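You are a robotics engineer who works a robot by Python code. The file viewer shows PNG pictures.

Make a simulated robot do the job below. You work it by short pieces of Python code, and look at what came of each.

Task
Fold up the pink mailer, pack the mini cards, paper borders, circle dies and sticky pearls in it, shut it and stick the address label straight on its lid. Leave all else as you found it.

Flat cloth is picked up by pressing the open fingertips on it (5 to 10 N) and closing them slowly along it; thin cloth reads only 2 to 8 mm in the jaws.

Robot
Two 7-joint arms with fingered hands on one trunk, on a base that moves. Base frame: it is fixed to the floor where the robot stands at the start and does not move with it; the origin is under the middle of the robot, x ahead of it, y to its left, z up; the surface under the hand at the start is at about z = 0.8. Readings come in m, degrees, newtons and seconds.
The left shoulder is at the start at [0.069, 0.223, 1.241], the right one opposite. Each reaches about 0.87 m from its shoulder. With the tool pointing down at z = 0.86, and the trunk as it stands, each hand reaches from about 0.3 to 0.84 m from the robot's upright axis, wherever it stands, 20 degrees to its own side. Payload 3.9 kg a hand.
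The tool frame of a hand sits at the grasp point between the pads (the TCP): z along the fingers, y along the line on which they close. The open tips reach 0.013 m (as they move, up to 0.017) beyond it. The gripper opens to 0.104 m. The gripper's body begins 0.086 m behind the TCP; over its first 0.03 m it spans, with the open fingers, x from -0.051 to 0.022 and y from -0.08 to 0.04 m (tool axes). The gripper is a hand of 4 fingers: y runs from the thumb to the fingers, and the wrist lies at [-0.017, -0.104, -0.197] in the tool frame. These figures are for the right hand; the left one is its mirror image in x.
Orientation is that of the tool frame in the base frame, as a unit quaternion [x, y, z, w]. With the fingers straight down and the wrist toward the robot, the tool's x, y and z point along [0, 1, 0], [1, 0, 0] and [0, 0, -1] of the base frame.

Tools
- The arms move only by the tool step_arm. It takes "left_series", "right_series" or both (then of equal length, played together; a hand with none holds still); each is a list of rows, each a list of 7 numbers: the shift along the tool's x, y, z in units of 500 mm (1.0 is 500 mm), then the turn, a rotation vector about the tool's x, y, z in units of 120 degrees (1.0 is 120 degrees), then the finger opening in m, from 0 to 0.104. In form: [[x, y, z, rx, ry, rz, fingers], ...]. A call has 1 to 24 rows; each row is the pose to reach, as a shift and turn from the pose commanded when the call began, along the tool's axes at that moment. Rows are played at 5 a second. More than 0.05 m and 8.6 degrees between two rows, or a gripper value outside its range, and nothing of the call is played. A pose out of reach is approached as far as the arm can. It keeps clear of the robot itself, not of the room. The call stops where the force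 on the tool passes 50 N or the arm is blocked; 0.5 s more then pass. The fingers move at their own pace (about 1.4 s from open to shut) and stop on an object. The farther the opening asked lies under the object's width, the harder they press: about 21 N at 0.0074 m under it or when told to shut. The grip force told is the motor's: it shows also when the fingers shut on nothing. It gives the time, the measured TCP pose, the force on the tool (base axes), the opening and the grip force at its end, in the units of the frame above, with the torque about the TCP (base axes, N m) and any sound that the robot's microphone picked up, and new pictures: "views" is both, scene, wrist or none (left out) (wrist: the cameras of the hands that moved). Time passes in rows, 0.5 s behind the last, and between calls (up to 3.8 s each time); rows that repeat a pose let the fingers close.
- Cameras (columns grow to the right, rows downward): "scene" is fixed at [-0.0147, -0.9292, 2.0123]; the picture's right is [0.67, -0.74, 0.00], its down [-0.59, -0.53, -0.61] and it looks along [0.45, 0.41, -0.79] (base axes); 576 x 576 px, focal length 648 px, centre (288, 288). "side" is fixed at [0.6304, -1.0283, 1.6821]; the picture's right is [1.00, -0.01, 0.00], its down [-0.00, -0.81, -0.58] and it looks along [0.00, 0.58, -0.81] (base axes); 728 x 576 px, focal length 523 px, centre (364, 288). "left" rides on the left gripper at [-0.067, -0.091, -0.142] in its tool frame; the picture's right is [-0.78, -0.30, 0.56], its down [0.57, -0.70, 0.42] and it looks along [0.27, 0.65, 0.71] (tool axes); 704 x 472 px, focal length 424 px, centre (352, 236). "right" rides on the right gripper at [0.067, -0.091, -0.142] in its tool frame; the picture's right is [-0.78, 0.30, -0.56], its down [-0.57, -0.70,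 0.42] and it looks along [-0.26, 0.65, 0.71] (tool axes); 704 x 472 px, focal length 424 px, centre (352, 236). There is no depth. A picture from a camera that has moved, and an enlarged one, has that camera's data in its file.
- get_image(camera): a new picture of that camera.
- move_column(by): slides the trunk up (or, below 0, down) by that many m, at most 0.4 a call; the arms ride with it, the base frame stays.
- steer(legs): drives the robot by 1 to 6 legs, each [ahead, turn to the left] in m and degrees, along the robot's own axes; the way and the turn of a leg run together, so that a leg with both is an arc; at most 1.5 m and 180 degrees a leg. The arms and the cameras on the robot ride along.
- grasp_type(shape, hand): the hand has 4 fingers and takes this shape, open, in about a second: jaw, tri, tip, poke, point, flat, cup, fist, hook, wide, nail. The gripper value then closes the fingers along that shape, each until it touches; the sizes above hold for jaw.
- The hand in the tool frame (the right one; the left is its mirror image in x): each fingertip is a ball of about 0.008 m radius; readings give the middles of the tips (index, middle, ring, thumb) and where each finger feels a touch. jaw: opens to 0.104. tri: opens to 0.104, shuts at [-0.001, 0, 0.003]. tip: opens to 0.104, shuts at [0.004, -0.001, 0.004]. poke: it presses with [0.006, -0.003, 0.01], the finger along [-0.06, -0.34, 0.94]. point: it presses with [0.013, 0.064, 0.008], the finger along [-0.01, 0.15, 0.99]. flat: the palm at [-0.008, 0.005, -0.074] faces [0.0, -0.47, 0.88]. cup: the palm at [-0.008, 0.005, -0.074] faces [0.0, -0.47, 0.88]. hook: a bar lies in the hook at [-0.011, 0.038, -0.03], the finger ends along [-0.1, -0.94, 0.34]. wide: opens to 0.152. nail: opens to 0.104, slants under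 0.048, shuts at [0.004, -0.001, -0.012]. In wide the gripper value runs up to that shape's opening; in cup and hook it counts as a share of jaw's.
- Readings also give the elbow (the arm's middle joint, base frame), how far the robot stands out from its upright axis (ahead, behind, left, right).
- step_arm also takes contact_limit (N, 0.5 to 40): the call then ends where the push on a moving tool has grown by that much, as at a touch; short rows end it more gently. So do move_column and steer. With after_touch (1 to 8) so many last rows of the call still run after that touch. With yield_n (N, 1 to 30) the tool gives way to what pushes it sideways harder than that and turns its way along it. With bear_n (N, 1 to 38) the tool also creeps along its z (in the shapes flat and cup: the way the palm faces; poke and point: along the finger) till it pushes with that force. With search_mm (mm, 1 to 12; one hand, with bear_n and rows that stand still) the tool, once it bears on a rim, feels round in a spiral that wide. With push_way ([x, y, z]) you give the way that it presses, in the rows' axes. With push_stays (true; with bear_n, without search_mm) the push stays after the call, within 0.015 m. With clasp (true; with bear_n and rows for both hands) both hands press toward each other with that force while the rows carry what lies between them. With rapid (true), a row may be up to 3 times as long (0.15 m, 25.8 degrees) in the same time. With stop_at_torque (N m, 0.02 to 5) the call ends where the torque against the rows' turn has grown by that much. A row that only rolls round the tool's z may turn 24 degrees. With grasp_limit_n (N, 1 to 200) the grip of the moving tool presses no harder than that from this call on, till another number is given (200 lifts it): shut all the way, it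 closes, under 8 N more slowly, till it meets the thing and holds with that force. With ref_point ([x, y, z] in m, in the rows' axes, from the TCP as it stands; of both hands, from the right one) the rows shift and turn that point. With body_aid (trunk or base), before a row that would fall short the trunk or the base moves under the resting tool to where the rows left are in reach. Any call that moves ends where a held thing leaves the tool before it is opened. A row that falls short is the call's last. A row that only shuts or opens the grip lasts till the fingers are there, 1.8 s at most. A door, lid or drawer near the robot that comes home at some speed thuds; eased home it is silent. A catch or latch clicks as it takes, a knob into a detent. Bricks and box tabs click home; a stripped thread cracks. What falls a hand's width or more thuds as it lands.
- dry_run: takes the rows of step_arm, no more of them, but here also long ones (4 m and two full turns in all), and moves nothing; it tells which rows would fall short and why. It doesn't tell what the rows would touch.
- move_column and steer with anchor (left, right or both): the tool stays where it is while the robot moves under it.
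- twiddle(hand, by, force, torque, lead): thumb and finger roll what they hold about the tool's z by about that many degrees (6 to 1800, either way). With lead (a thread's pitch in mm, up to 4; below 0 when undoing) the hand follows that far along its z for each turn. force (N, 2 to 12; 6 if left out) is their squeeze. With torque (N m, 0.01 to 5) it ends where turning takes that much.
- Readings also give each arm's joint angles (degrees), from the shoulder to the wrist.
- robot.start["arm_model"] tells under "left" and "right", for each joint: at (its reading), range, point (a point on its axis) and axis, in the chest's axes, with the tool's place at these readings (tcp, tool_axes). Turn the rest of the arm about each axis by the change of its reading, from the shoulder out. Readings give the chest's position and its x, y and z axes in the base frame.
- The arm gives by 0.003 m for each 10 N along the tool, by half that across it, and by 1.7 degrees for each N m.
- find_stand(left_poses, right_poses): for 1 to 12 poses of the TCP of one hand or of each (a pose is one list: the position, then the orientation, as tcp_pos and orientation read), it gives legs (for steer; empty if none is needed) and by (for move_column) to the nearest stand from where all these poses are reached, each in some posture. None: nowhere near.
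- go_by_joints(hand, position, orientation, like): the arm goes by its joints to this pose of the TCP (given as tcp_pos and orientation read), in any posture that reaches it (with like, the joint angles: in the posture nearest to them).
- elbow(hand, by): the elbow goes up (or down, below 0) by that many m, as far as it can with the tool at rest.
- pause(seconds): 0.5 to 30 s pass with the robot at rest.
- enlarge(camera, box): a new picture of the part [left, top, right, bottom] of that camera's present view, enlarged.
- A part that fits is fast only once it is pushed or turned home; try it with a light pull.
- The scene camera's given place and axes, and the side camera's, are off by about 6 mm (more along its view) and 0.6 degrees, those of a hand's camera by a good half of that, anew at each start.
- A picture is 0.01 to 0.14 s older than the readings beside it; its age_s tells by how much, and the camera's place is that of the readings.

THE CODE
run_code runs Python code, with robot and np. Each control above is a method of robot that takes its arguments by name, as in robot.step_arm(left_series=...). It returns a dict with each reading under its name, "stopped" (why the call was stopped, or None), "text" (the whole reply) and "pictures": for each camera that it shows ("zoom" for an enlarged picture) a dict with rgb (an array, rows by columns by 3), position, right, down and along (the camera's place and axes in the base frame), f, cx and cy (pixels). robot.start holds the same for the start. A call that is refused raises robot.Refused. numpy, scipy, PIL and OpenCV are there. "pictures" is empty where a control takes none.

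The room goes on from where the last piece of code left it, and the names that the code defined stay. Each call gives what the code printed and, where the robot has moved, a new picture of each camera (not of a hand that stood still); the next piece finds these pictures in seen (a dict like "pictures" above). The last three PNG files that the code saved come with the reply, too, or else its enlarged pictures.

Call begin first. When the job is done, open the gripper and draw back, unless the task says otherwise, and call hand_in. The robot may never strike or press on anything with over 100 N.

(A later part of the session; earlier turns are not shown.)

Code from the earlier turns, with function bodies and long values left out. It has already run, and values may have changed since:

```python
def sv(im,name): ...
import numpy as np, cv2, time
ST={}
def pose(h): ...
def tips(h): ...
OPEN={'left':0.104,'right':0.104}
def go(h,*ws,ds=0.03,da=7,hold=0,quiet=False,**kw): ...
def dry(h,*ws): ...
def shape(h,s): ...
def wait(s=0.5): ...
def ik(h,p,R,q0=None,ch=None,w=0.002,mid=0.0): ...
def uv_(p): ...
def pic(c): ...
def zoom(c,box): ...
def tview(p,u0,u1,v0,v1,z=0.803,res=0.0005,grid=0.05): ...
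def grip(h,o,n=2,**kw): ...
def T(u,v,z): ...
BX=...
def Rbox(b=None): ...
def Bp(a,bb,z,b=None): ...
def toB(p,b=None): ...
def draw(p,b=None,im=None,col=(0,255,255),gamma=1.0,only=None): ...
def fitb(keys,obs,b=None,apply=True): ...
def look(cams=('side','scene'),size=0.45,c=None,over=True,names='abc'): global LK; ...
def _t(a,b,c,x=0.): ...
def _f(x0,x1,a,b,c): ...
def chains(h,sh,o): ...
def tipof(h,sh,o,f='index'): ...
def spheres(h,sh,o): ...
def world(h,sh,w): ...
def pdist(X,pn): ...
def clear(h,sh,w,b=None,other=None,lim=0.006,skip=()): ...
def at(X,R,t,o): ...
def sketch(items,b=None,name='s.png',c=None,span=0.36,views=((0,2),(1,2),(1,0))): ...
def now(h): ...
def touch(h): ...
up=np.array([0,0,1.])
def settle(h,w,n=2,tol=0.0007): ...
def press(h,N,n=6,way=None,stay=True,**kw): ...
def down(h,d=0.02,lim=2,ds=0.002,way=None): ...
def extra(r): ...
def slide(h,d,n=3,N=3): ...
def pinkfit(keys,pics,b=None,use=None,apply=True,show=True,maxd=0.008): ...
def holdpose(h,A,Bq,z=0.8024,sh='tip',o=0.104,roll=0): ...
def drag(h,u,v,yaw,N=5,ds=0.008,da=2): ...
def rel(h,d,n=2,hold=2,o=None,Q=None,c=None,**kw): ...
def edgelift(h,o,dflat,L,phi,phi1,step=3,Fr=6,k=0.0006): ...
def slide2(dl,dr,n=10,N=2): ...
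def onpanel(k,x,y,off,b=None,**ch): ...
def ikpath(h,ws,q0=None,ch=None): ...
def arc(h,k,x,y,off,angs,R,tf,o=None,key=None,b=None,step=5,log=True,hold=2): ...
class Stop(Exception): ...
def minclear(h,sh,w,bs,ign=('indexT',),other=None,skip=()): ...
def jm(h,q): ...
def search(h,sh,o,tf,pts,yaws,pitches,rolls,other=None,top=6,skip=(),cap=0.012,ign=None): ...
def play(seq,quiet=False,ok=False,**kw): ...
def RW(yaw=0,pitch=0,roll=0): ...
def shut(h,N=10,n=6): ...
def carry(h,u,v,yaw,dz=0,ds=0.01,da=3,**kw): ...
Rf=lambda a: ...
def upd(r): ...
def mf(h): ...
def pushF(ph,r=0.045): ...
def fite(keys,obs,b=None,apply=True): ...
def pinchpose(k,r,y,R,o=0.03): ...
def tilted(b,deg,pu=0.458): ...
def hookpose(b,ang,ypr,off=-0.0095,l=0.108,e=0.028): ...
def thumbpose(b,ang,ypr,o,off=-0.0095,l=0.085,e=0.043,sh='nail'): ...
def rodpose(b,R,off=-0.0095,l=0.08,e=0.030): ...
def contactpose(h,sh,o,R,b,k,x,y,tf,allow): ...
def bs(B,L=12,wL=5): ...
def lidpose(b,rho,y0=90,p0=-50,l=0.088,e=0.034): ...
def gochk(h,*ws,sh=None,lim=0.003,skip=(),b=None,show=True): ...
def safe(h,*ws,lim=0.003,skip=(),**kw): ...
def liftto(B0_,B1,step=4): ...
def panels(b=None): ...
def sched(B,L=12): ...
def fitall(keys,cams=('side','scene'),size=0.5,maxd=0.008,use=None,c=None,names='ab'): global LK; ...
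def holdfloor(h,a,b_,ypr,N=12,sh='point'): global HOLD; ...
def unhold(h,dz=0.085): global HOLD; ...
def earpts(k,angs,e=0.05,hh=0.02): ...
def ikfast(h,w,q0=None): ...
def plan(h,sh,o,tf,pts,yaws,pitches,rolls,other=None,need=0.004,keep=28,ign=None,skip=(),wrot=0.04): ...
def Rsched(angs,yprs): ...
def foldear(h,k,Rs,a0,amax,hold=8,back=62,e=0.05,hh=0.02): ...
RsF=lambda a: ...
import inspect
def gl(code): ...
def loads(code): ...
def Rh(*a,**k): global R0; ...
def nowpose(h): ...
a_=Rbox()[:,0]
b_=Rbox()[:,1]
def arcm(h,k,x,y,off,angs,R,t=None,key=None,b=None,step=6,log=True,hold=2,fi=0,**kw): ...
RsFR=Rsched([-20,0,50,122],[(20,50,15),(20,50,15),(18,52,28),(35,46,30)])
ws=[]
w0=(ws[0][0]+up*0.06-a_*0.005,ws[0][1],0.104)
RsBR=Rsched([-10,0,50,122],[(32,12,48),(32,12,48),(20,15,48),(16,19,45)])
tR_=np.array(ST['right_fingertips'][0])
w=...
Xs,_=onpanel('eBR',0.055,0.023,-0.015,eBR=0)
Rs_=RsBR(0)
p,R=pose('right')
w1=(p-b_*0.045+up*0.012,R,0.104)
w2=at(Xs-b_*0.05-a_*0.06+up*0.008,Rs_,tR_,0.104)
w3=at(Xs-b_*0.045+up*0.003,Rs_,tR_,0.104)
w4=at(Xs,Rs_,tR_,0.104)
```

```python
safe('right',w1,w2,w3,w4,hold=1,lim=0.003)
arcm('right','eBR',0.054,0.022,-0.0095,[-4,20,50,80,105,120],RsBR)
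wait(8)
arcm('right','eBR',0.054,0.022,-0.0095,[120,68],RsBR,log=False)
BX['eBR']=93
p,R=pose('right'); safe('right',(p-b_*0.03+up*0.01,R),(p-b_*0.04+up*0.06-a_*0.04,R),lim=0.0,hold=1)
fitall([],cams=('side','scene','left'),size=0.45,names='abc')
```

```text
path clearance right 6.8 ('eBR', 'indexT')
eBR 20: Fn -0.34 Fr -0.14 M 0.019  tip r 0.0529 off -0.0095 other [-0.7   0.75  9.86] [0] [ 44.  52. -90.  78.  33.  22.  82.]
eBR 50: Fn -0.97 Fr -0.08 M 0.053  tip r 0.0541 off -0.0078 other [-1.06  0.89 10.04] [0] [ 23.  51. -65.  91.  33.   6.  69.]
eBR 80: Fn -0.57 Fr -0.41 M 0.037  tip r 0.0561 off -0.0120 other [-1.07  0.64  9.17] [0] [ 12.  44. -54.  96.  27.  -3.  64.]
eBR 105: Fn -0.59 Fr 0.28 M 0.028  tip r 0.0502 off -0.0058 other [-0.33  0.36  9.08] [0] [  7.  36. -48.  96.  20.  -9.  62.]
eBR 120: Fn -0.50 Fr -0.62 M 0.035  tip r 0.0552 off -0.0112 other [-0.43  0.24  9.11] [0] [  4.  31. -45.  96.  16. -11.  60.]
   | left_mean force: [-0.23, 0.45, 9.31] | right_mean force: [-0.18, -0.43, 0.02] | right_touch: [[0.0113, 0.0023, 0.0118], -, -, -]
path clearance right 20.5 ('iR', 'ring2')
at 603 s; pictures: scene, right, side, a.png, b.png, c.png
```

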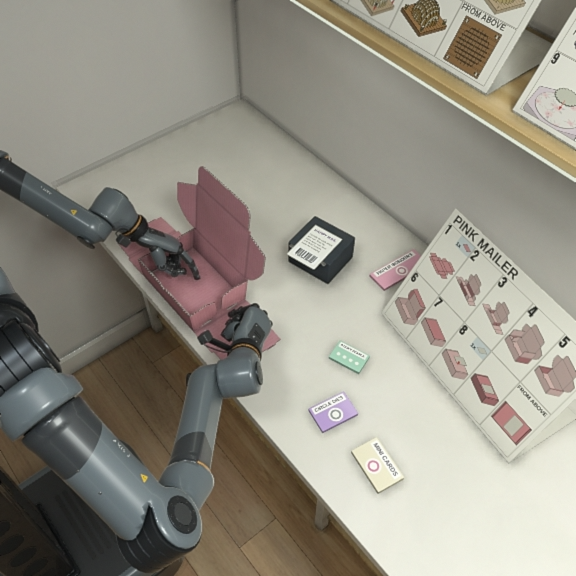

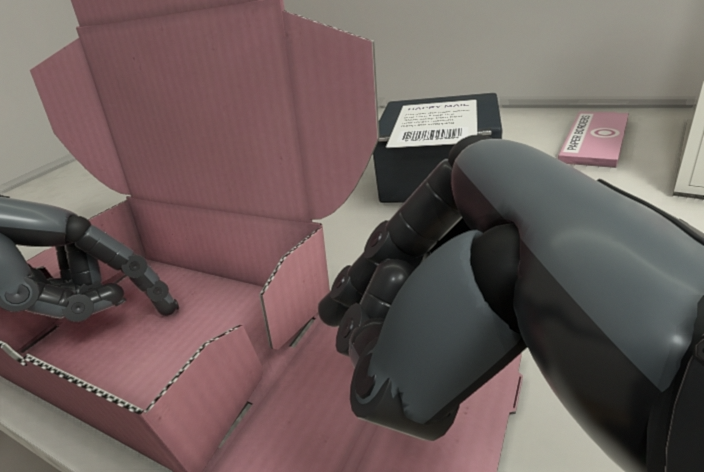

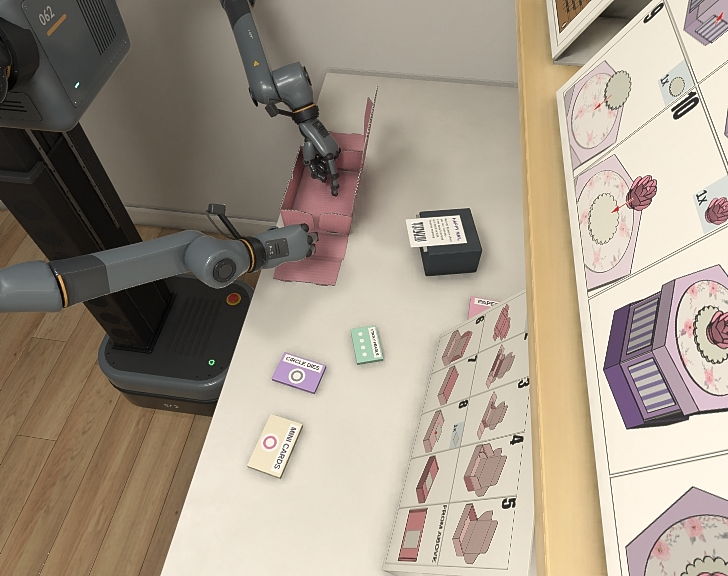

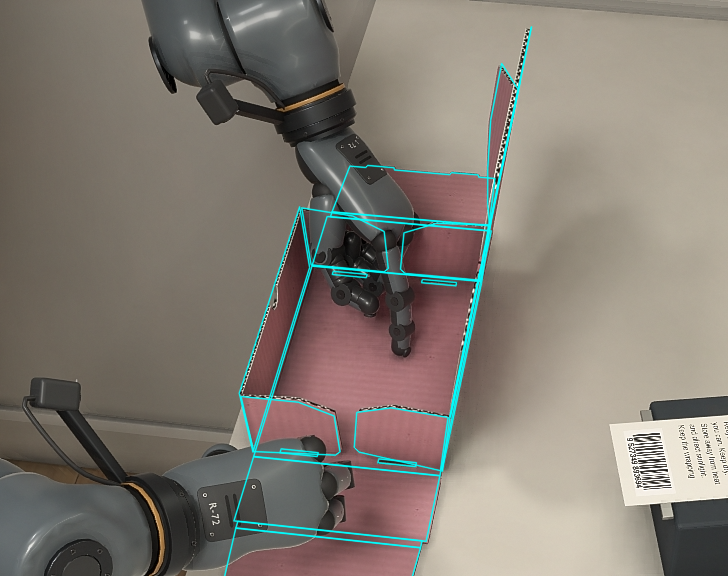

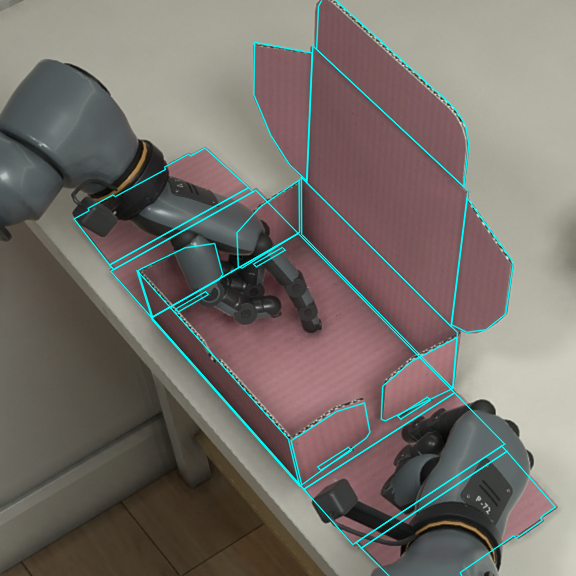

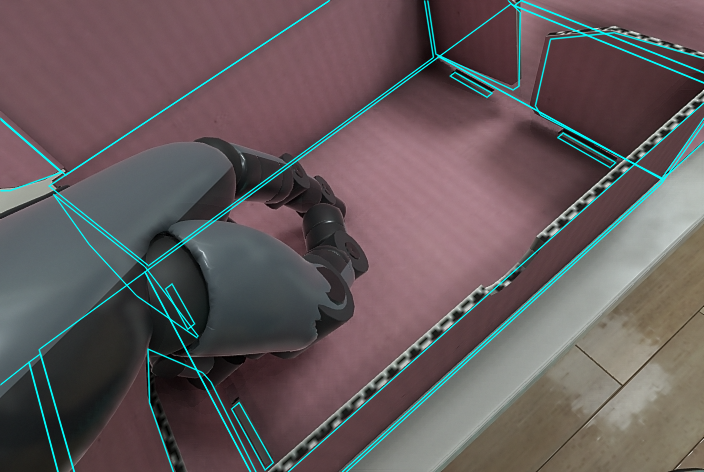

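```python
import time
BX.update(eFR=95,F=87.5)
for k in ('sR','tR','iR'): print(k,np.round([toB(p) for p in panels()[k]['P']],4).tolist())
unhold('left',0.10)
p,R=pose('left'); safe('left',(p+b_*0.09+up*0.02-a_*0.02,R),lim=0.005)
wp=pinchpose('F',0.047,-0.028,Rh(4,-3,0)); print(toB(wp[0]))
p,R=pose('right'); safe('right',(p+up*0.04-a_*0.02,R),(Bp(-0.07,-0.12,0.94),Rh(4,-3,0)),lim=0.01)
shape('right','jaw')
gochk('right',(wp[0]+up*0.07,wp[1],0.035),(wp[0],wp[1],0.035),lim=-1)
r=dry('right',(wp[0]+up*0.07,wp[1],0.035),(wp[0],wp[1],0.035),(wp[0]-a_*0.04-b_*0.05,wp[1],0.035))
```

```text
sR [[-0.072, -0.1085, 0.8012], [-0.072, -0.1725, 0.8012], [0.072, -0.1725, 0.8012], [0.072, -0.1085, 0.8012]]
tR [[-0.069, -0.1725, 0.8012], [-0.069, -0.179, 0.8012], [0.069, -0.179, 0.8012], [0.069, -0.1725, 0.8012]]
iR [[-0.069, -0.179, 0.8012], [-0.0655, -0.2425, 0.8012], [-0.051, -0.2425, 0.8012], [-0.05, -0.2455, 0.8012], [-0.026, -0.2455, 0.8012], [-0.025, -0.2425, 0.8012], [0.025, -0.2425, 0.8012], [0.026, -0.2455, 0.8012], [0.05, -0.2455, 0.8012], [0.051, -0.2425, 0.8012], [0.0655, -0.2425, 0.8012], [0.069, -0.179, 0.8012]]
path clearance left 8.0 ('eBL', 'ring1')
path clearance left 62.2 ('eBL', 'indexT')
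[-0.0751 -0.028   0.8523]
path clearance right 62.0 ('F', 'indexT')
path clearance right 15.3 ('F', 'thumbT')
dry right every row is in reach
right fingertips at the last pose, as now bent (base frame): [[0.465, -0.19, 0.845], [0.467, -0.214, 0.845], [0.464, -0.238, 0.848], [0.351, -0.194, 0.854]]
at 610 s; pictures: scene, right, left, side
```

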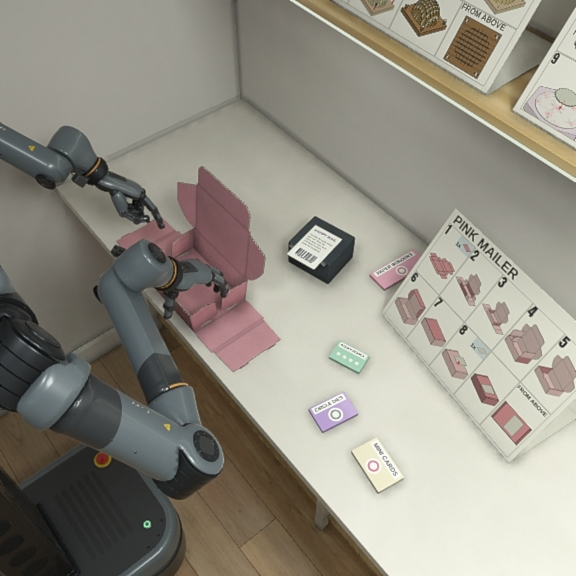

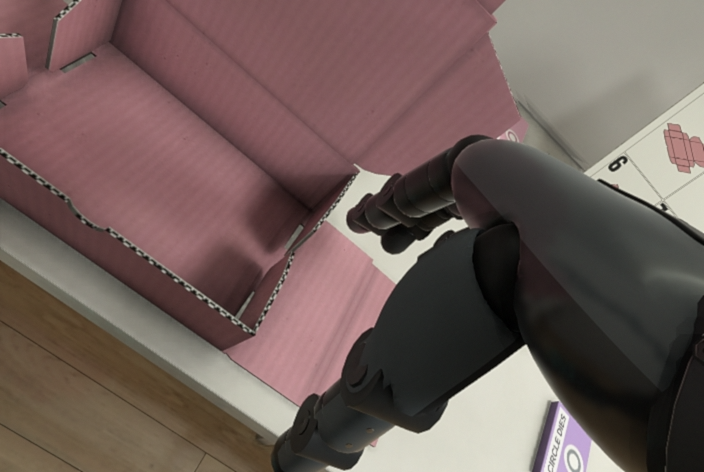

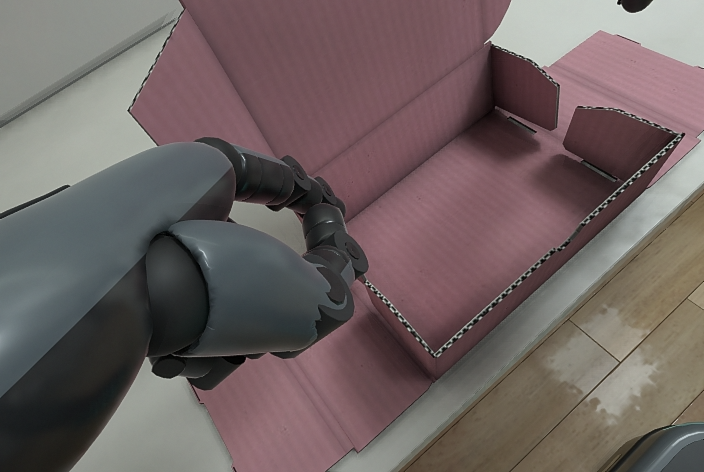

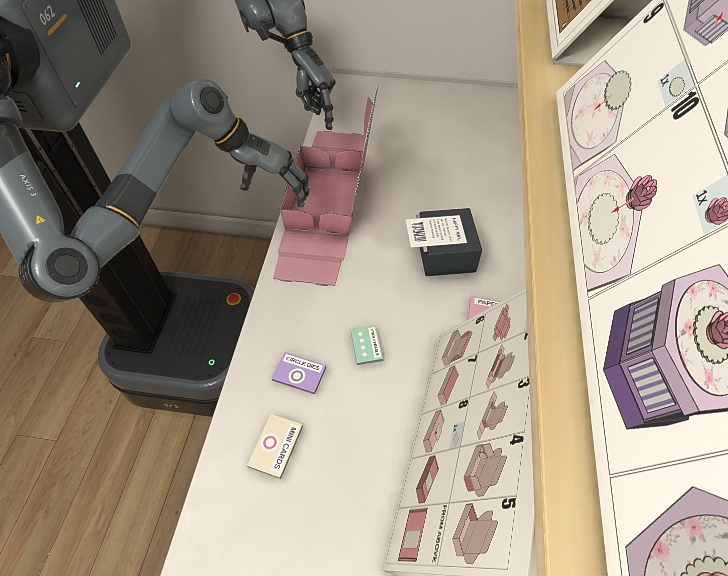

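```python
safe('right',(wp[0]+up*0.07,wp[1],0.035),(wp[0],wp[1],0.035),hold=1)
shut('right',15)
carry('right',0.509,-0.109,0.0)
grip('right',0.035,3)
p,R=pose('right'); go('right',(p+up*0.06,R),(p+up*0.08-b_*0.12-a_*0.0,R),quiet=True,hold=1)
fitall(['u','v','yaw','B','L'],cams=('side','scene','left'),size=0.6,names='abc')
```

```text
path clearance right 15.3 ('F', 'thumbT')
   | left_mean force: [0.13, 0.08, -0.23] | right_mean force: [-0.02, 0.26, 0.27] | right_touch: [[0.0081, 0.0002, 0.0045], [-0.0111, -0.0022, 0.0049], [-0.0286, -0.0035, 0.0011], [0.0005, -0.0035, 0.0017]]
right p [ 0.4595 -0.1549  0.851 ] F [0.3, -0.6, -0.1] T [0.02, -0.02, 0.04] op 0.0 gf 14.6 elb [0.2068, -0.477, 1.0396]
   | left_mean force: [0.12, -0.17, 0.02] | right_mean force: [-0.14, 0.07, 0.38] | right_touch: [[0.0085, 0.0001, 0.0048], [-0.0115, -0.0023, 0.0039], [-0.0278, -0.0042, 0.0011], [-0.0001, -0.0042, 0.0014]]
right p [ 0.4105 -0.1962  0.852 ] F [0.1, -0.2, 0.4] T [0.0, -0.05, 0.01] op 0.0 gf 15.2 elb [0.1727, -0.5261, 1.0424]
{'u': 0.5066, 'v': -0.1113, 'yaw': -2.2075, 'B': 76.0696, 'L': 7.6759} n 316 med 0.62
at 620 s; pictures: scene, right, side, a.png, b.png, c.png
```

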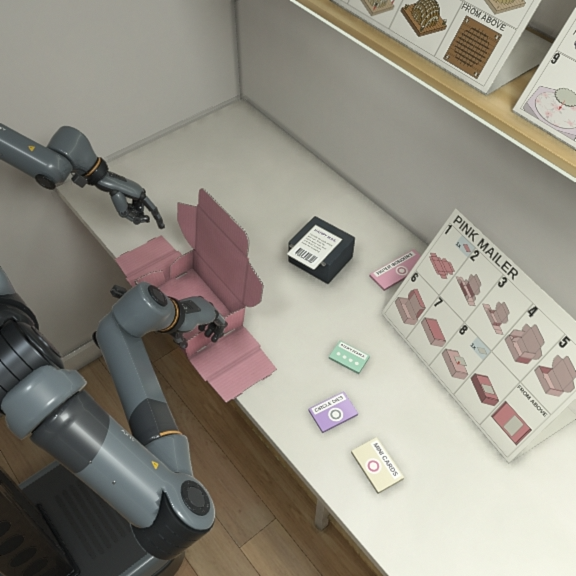

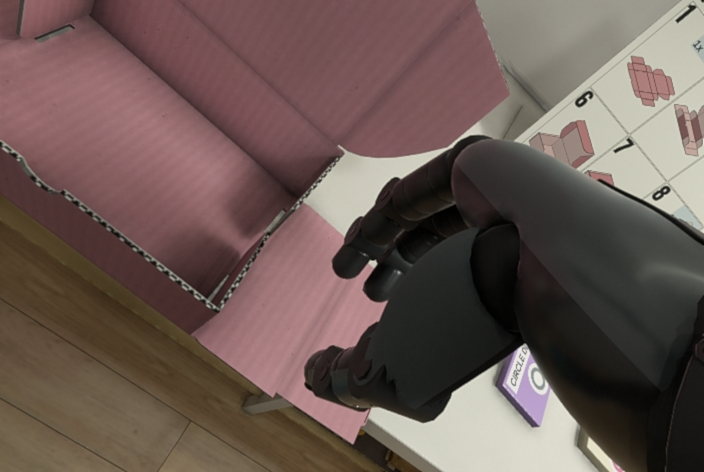

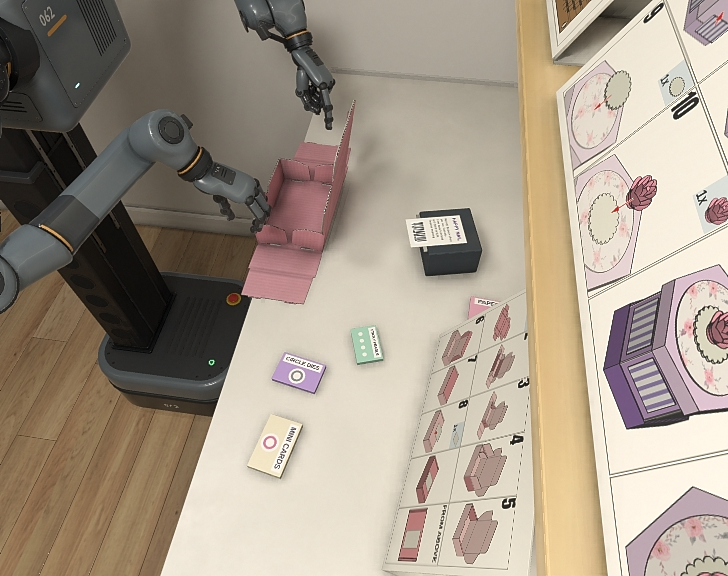

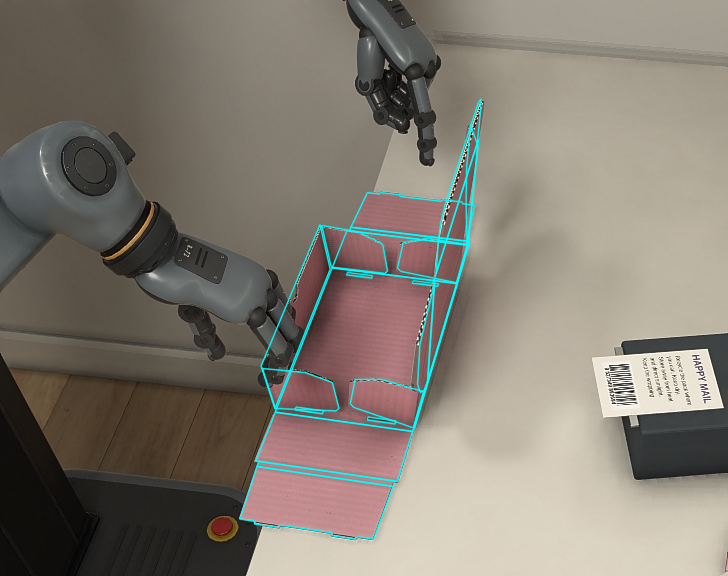

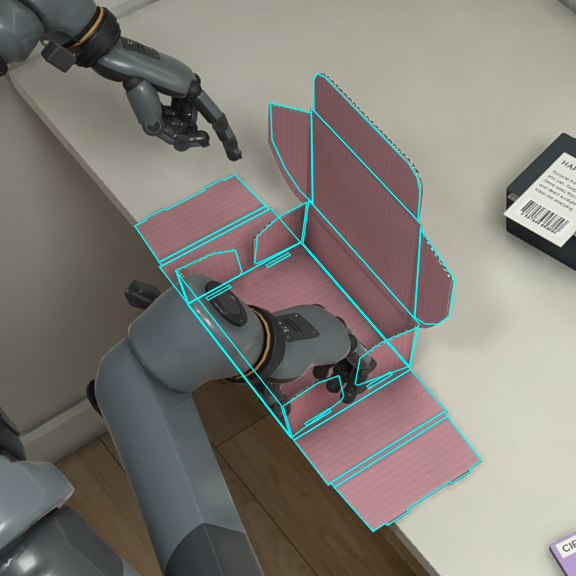

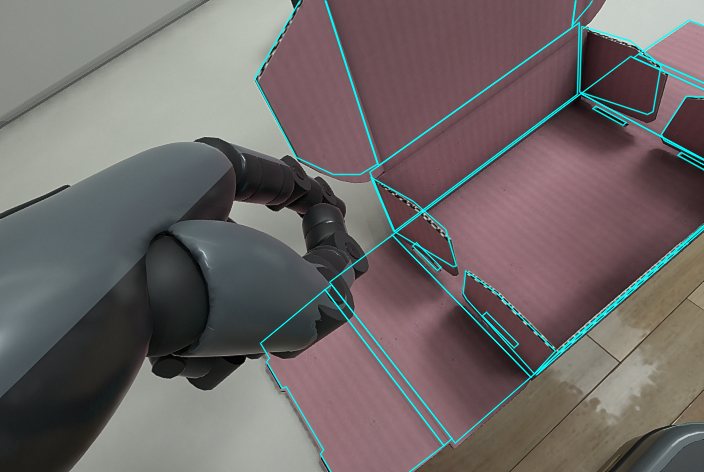

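```python
BX.update(B=83,L=-1)
LK['right']=pic('right')
pinkfit(['u','v','yaw','L'],[LK['side'],LK['scene'],LK['left']],maxd=0.004)
sv(draw(LK['left']),'a.png'); sv(draw(LK['right']),'b.png'); sv(draw(LK['side']),'c.png')
print(np.round([uv_(p) for p in panels()['iR']['P'][:2]],4),np.round([uv_(p) for p in panels()['iL']['P'][:2]],4))
for k in ('sR','iR','sL','iL'):
    pn=panels()[k]; print(k,toB(pn['o']),Rbox().T@pn['d'],Rbox().T@pn['w'],Rbox().T@pn['n'])
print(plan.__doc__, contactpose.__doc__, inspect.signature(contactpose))
for sh in ('point','poke','jaw','nail'): print(sh,[np.round(tipof('right',sh,o,f),4) for o in (0.104,) for f in ('index','thumb')])
```

```text
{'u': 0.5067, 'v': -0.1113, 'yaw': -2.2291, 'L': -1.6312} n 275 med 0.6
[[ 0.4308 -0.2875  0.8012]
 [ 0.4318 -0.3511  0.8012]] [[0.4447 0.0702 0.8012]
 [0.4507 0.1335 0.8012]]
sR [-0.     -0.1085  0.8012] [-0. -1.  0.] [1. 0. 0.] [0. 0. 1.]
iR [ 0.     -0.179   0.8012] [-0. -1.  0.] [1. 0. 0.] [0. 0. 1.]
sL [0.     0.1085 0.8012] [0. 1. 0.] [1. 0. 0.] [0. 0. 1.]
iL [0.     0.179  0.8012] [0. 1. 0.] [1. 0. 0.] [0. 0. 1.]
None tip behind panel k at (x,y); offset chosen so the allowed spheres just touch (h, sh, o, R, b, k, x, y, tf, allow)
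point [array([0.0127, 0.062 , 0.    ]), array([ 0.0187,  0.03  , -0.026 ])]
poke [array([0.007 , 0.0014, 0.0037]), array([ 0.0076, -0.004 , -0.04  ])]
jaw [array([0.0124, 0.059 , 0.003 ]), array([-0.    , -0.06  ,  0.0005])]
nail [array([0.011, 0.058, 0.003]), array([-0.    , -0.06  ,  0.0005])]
at 620 s; pictures: a.png, b.png, c.png
```

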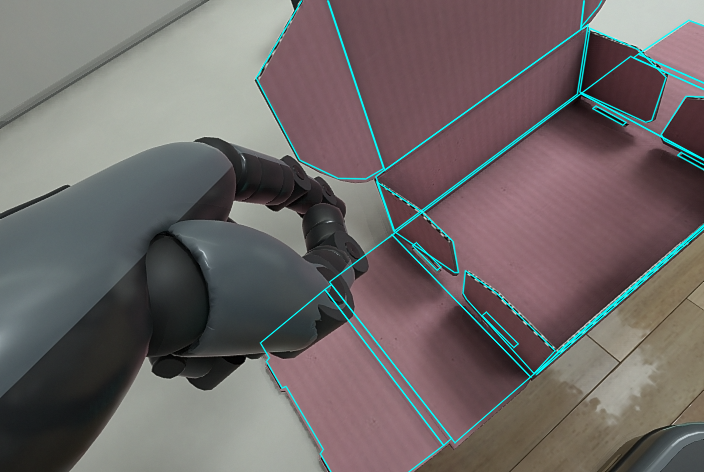

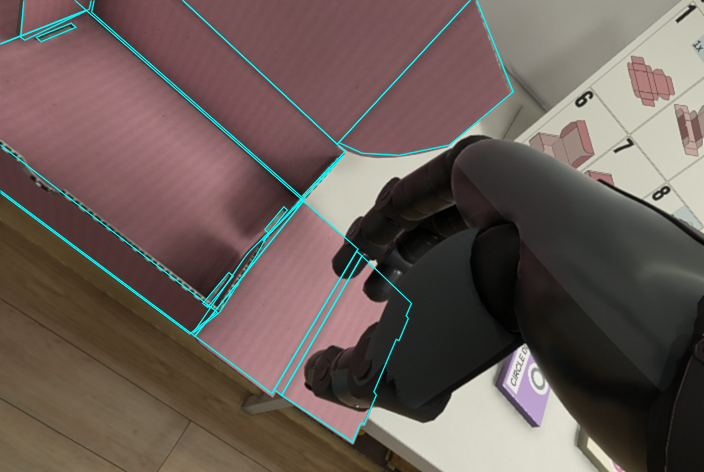

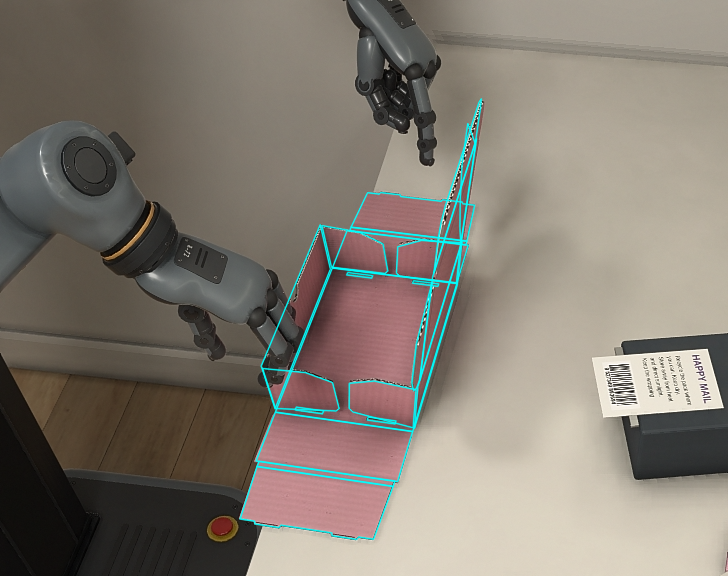

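```python
def flapst(side,s,ph,b=None):
    t=min(ph/2,90) ; return dict(b or BX,**{'s'+side:s,'t'+side:t,'i'+side:ph-t})
def flappt(side,s,ph,r,a,off=-0.0095):
    bb=flapst(side,s,ph); X,_=onpanel('i'+side,r,a,off,bb); return X,bb
t0=time.time()
grid=[(y,p,r) for y in range(-60,61,20) for p in range(20,111,15) for r in range(-60,61,20)]
RES_={}
for sh,o,tf in (('point',0.104,'index'),('poke',0.104,'index'),('nail',0.104,'thumb'),('nail',0.04,'thumb'),('jaw',0.104,'thumb')):
    t=tipof('right',sh,o,tf); tab=[]
    for g in grid:
        R=Rh(*g); cs=[]
        for s,ph,a in ((0,0,-0.056),(12,8,-0.054),(30,14,-0.05),(55,16,-0.05),(85,18,-0.05)):
            X,bb=flappt('R',s,ph,0.03,a); c=minclear('right',sh,at(X,R,t,o),[bb],ign=(tf+'T',)); cs.append(c[0]*1000)
            if s==0 and c[0]<-0.002: break
        if len(cs)==5: tab.append((min(cs[:3]),g,np.round(cs,1)))
    tab.sort(key=lambda a:-a[0]); print(sh,o,tf,len(tab),round(time.time()-t0))
    n=0
    for m,g,cs in tab[:25]:
        X,bb=flappt('R',0,0,0.03,-0.056); w=at(X,Rh(*g),t,o); q,e1,e2,pp=ik('right',w[0],w[1],mid=0.15)
        if e1<0.002 and e2<1: print('  ',g,cs,np.round(q),np.round(uv_(pp[3]),2)); n+=1
        if n>4: break
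```

```text
point 0.104 index 96 7
   (0, 110, -60) [3.6 4.5 5.4 5.5 4.1] [  25.   34. -109.   27. -111. -110.  126.] [ 0.24 -0.49  1.04]
   (60, 110, 60) [ 2.8  6.4  9.5 10.  -2.3] [ -6.   8. -48.  40.  37.  91.  53.] [ 0.11 -0.38  0.98]
   (20, 95, -60) [1.5 3.1 5.2 6.7 6.5] [  29.   39. -112.   34. -115. -105.  132.] [ 0.26 -0.51  1.06]
   (-20, 110, -60) [ 3.8  2.7  1.4  0.1 -1.6] [  19.   39. -102.   44. -105. -104.  108.] [ 0.21 -0.51  1.04]
   (0, 95, -40) [2.3 1.8 1.3 1.1 0.5] [  17.   25. -105.   21.  -95. -112.  141.] [ 0.2  -0.45  1.01]
poke 0.104 index 41 15
   (20, 110, -60) [0.4 1.6 3.3 4.7 4.9] [  33.   37. -113.   35. -126. -110.  128.] [ 0.27 -0.5   1.06]
   (0, 110, -60) [ 0.6 -0.1 -0.4 -0.4 -0.4] [  27.   42. -107.   50. -117. -102.  113.] [ 0.25 -0.52  1.07]
   (0, 110, -40) [ 0.6 -0.1 -0.4 -0.4 -0.3] [  15.   27.  -79.   26. -130. -114.  137.] [ 0.21 -0.46  1.01]
   (60, 110, 60) [-0.7  4.4  9.2 10.4  8.4] [-12.  15. -40.  57.  33.  80.  55.] [ 0.08 -0.42  0.99]
   (20, 95, -60) [-1.2 -1.3 -0.6  0.7  1.9] [  32.   46. -111.   56. -120.  -97.  119.] [ 0.26 -0.54  1.09]
nail 0.104 thumb 111 23
   (20, 110, -20) [5.6 6.3 6.6 6.7 4.8] [   5.   29.  -48.   41. -157. -114.  166.] [ 0.17 -0.48  1.01]
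   (20, 110, -40) [5.4 6.6 7.4 7.8 5.9] [  27.   38. -101.   46. -128. -114.  135.] [ 0.25 -0.5   1.05]
   (20, 110, -60) [4.9 6.5 7.9 8.7 7.1] [  36.   43. -114.   57. -129. -101.  116.] [ 0.28 -0.52  1.09]
   (0, 110, -60) [5.7 5.  3.4 2.5 0.8] [  29.   44. -108.   64. -118.  -96.  103.] [ 0.26 -0.53  1.07]
   (40, 110, -60) [ 3.3  7.6 10.3 11.1 10.6] [  9.  40. -68.  52.  -5. 103. -47.] [ 0.18 -0.52  1.04]
nail 0.04 thumb 182 34
   (-20, 95, -40) [11.1 12.8 12.7  4.7 -8.7] [  16.   33.  -91.   58.  -99. -104.  107.] [ 0.2  -0.49  1.02]
   (20, 65, -40) [10.7 12.  10.7  1.8 -3.9] [  26.   53. -101.   82.  -97.  -81.  118.] [ 0.23 -0.57  1.1 ]
   (0, 65, -40) [10.7 11.5  9.9  2.2 -6.1] [ 17.  46. -93.  82. -85. -87. 104.] [ 0.2  -0.54  1.06]
   (0, 80, -40) [11.6 12.5  9.9  0.5 -5.3] [ 20.  44. -97.  71. -97. -94. 113.] [ 0.22 -0.53  1.06]
   (-20, 95, -20) [12.6 10.7  9.4 -1.1 -7.3] [  11.   25.  -82.   48.  -99. -113.  128.] [ 0.19 -0.45  1.  ]
jaw 0.104 thumb 96 42
   (20, 110, -60) [4.1 5.1 5.8 6.6 5.6] [  36.   43. -114.   57. -129. -101.  116.] [ 0.28 -0.52  1.09]
   (20, 110, -40) [4.1 4.8 5.2 5.9 4.9] [  27.   38. -101.   46. -128. -114.  135.] [ 0.25 -0.5   1.05]
   (20, 110, -20) [3.9 4.3 4.5 5.2 4.5] [   5.   29.  -48.   41. -157. -114.  166.] [ 0.17 -0.48  1.01]
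   (40, 110, -60) [ 2.6  6.1  9.7 10.5 10.2] [  9.  40. -68.  52.  -5. 103. -47.] [ 0.18 -0.52  1.04]
   (40, 95, -60) [1.6 3.2 5.5 7.9 8.4] [  41.   47. -118.   62. -131.  -97.  123.] [ 0.3  -0.53  1.11]
at 620 s; pictures: none, as the robot has not moved
```

```python
a_=Rbox()[:,0]; b_=Rbox()[:,1]
p,R=pose('right'); safe('right',(p-b_*0.10+up*0.0,R),lim=0.01)
Rl=Rh(-15,-10,-20); t=np.array(ST['left_fingertips'][0]); w=at(Bp(0.02,0.012,0.8104),Rl,t,OPEN['left'])
safe('left',(w[0]+up*0.11-a_*0.01,Rl),lim=0.004)
holdfloor('left',0.02,0.012,(-15,-10,-20),N=20)
tt=tipof('right','nail',0.04,'thumb'); print(tt)
for pit in (55,65,75):
  for sch in ((-25,-35,-50,-65,-80),(-35,-40,-45,-55,-70)):
    out=[]
    for (s,ph,a),ro in zip(((0,0,-0.056),(12,8,-0.054),(30,14,-0.05),(55,16,-0.05),(90,24,-0.05)),sch):
        X,bb=flappt('R',s,ph,0.035,a); w=at(X,Rh(10,pit,ro),tt,0.04); c=minclear('right','nail',w,[bb],ign=('thumbT',),other=[now('left')]); q,e1,e2,pp=ik('right',w[0],w[1],mid=0.15)
        out.append((round(c[0]*1000,1),c[1],c[2],round(e1*1000)))
    print(pit,sch,out,np.round(q))
print(ST['right_joint angles'])
```

```text
path clearance right 67.5 ('eFR', 'indexT')
path clearance left 30.4 ('wL', 'index2')
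path clearance left 7.0 ('eBL', 'ring1')
   | left_touch: [[-0.0093, 0.0693, 0.0059], -, -, -] | stopped in row 6 (left hand): the force on the tool changed by as much as was asked; the commanded pose now lies on the row's line, as far along as the tool got
left p [ 0.4567 -0.135   0.8164] F [-0.5, 0.2, 0.2] T [-0.03, -0.07, 0.05] op 0.096 gf 0.1 elb [0.2928, 0.27, 1.1333]
   | left_mean force: [-3.63, 4.63, 14.95] | left_touch: [[-0.0091, 0.0707, 0.0047], -, -, -] | right_mean force: [-0.11, 0.09, 0.09]
left p [ 0.4576 -0.136   0.8133] F [-4.7, 5.6, 16.7] T [-0.6, -0.88, 0.08] op 0.0 gf 0.0 elb [0.2836, 0.2704, 1.1229]
holder tip [0.0215 0.0104 0.8096]
[-0.     -0.0286 -0.0124]
55 (-25, -35, -50, -65, -80) [(10.5, 'iR', 'thumb3', 0), (11.0, 'iR', 'thumb3', 0), (9.8, 'iR', 'thumb2', 0), (10.0, 'iR', 'thumb2', 0), (5.3, 'iR', 'middle3', 0)] [  4.  37. -71. 103. -86. -63.  34.]
55 (-35, -40, -45, -55, -70) [(10.2, 'iR', 'thumb3', 0), (10.9, 'iR', 'thumb3', 0), (9.6, 'iR', 'thumb2', 0), (9.5, 'iR', 'thumb2', 0), (0.2, 'iR', 'middle2', 0)] [  3.  38. -70. 105. -86. -62.  44.]
65 (-25, -35, -50, -65, -80) [(11.3, 'iR', 'thumb3', 0), (11.8, 'iR', 'thumb3', 0), (12.2, 'iR', 'thumb3', 0), (11.2, 'iR', 'ring2', 0), (3.4, 'iR', 'middle3', 0)] [  6.  44. -73. 105. -92. -56.  43.]
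65 (-35, -40, -45, -55, -70) [(11.0, 'iR', 'thumb3', 0), (11.8, 'iR', 'thumb3', 0), (12.1, 'iR', 'thumb3', 0), (8.1, 'iR', 'ring2', 0), (-1.0, 'iR', 'middle3', 0)] [  7.  45. -73. 105. -93. -58.  54.]
75 (-25, -35, -50, -65, -80) [(12.0, 'iR', 'thumb3', 0), (12.5, 'iR', 'thumb3', 0), (12.8, 'iR', 'thumb3', 0), (8.6, 'iR', 'ring2', 0), (1.8, 'iR', 'middle3', 0)] [ 11.  51. -75. 105. -99. -52.  54.]
75 (-35, -40, -45, -55, -70) [(11.6, 'iR', 'thumb3', 0), (12.4, 'iR', 'thumb3', 0), (12.0, 'iR', 'ring2', 0), (5.8, 'iR', 'ring2', 0), (-2.7, 'iR', 'middle3', 0)] [   7.   50.  -71.  104. -105.  -52.   66.]
[-23.5, 28.5, -19.9, 143.7, 4.0, -78.9, 25.4]
at 629 s; pictures: scene, right, left, side
```

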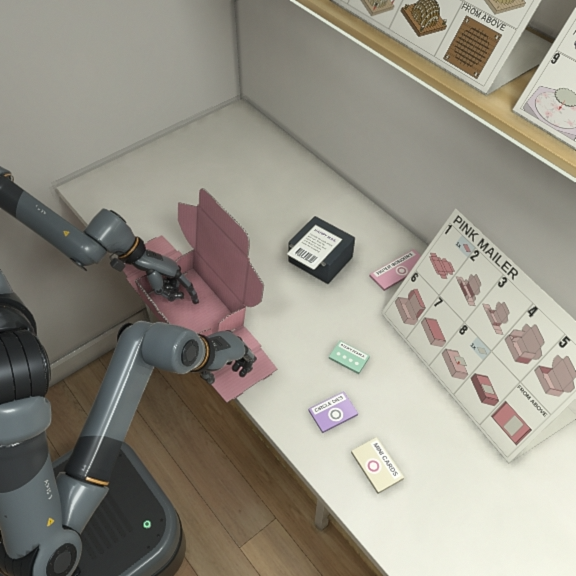

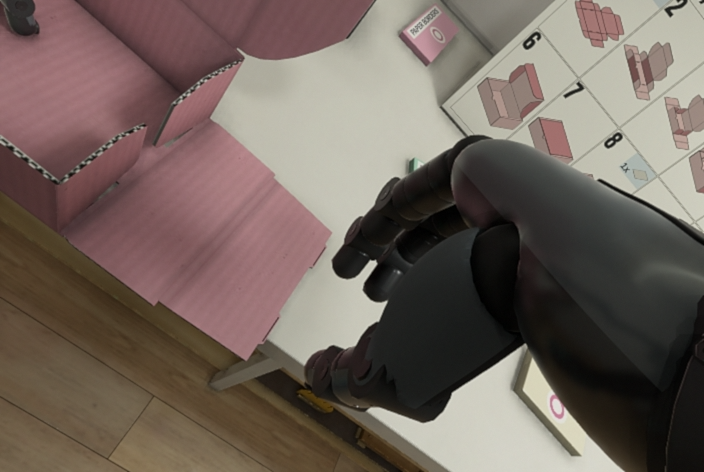

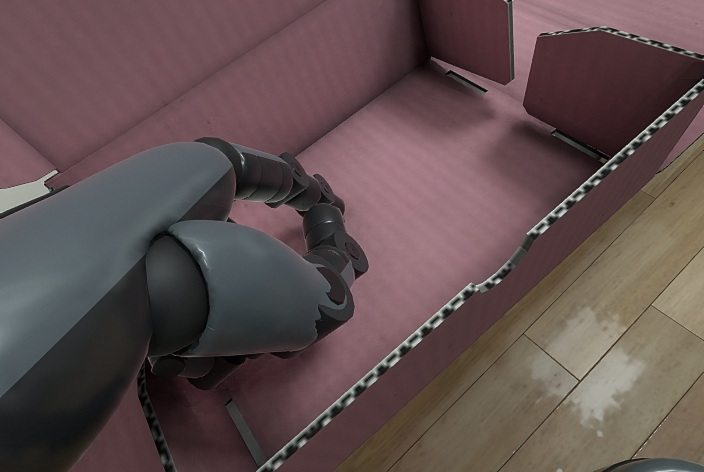

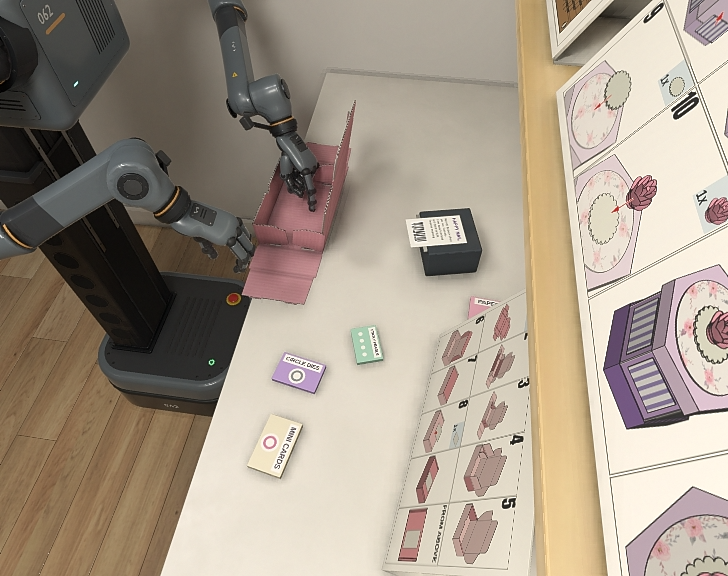

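```python
def relieve(h,k=0.00035,n=2):
    for i in range(n):
        wait_=robot.step_arm(**{h+'_series':[[0,0,0,0,0,0,OPEN[h]]]*3}); upd(wait_)
        F=np.array(ST[h+'_mean force']); F[2]=0
        if np.linalg.norm(F)<1.5: break
        rel(h,F*k,n=1,hold=2)
    print('relieved',mf(h))
relieve('left')
shape('right','nail'); grip('right',0.04,5); tt=np.array(ST['right_fingertips'][3]); print(tt)
RsS=Rsched([0,12,30,55,90,120],[(10,55,-25),(10,55,-35),(10,55,-50),(10,55,-65),(10,55,-82),(10,55,-85)])
def lift_ws(side,seq,Rs,tt,o,r=0.035):
    return [at(flappt(side,s,ph,r,a)[0],Rs(s),tt,o) for s,ph,a in seq]
Xs=flappt('R',0,0,0.035,-0.056,off=-0.0135)[0]; wS=at(Xs,RsS(0),tt,0.04); print(uv_(Xs))
wA=(wS[0]-a_*0.045,wS[1],0.04); wB=(wS[0]-a_*0.06+up*0.09-b_*0.02,Rh(10,35,-12),0.04)
gochk('right',wB,wA,wS,lim=-1)
LS=lift_ws('R',((12,8,-0.054),(30,14,-0.05),(55,16,-0.05),(90,24,-0.05)),RsS,tt,0.04)
r=dry('right',wB,wA,wS,*LS)
```

```text
relieved [-0.31  0.42 13.71]
[ 0.0005 -0.0272 -0.0137]
[ 0.4424 -0.323   0.7877]
path clearance right 5.8 ('iR', 'thumbT')
dry right right hand would fall short: row 6 (row 6: the arm would meet the robot's body; short by 0.033 m and 11.0 degrees; another posture of the arm reaches the last pose; with body_aid the robot looks for a place from which the rows are in reach)
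right fingertips at the last pose, as now bent (base frame): [[0.45, -0.231, 0.905], [0.405, -0.239, 0.925], [0.396, -0.24, 0.944], [0.417, -0.276, 0.908]]
at 635 s; pictures: scene, right, side
```

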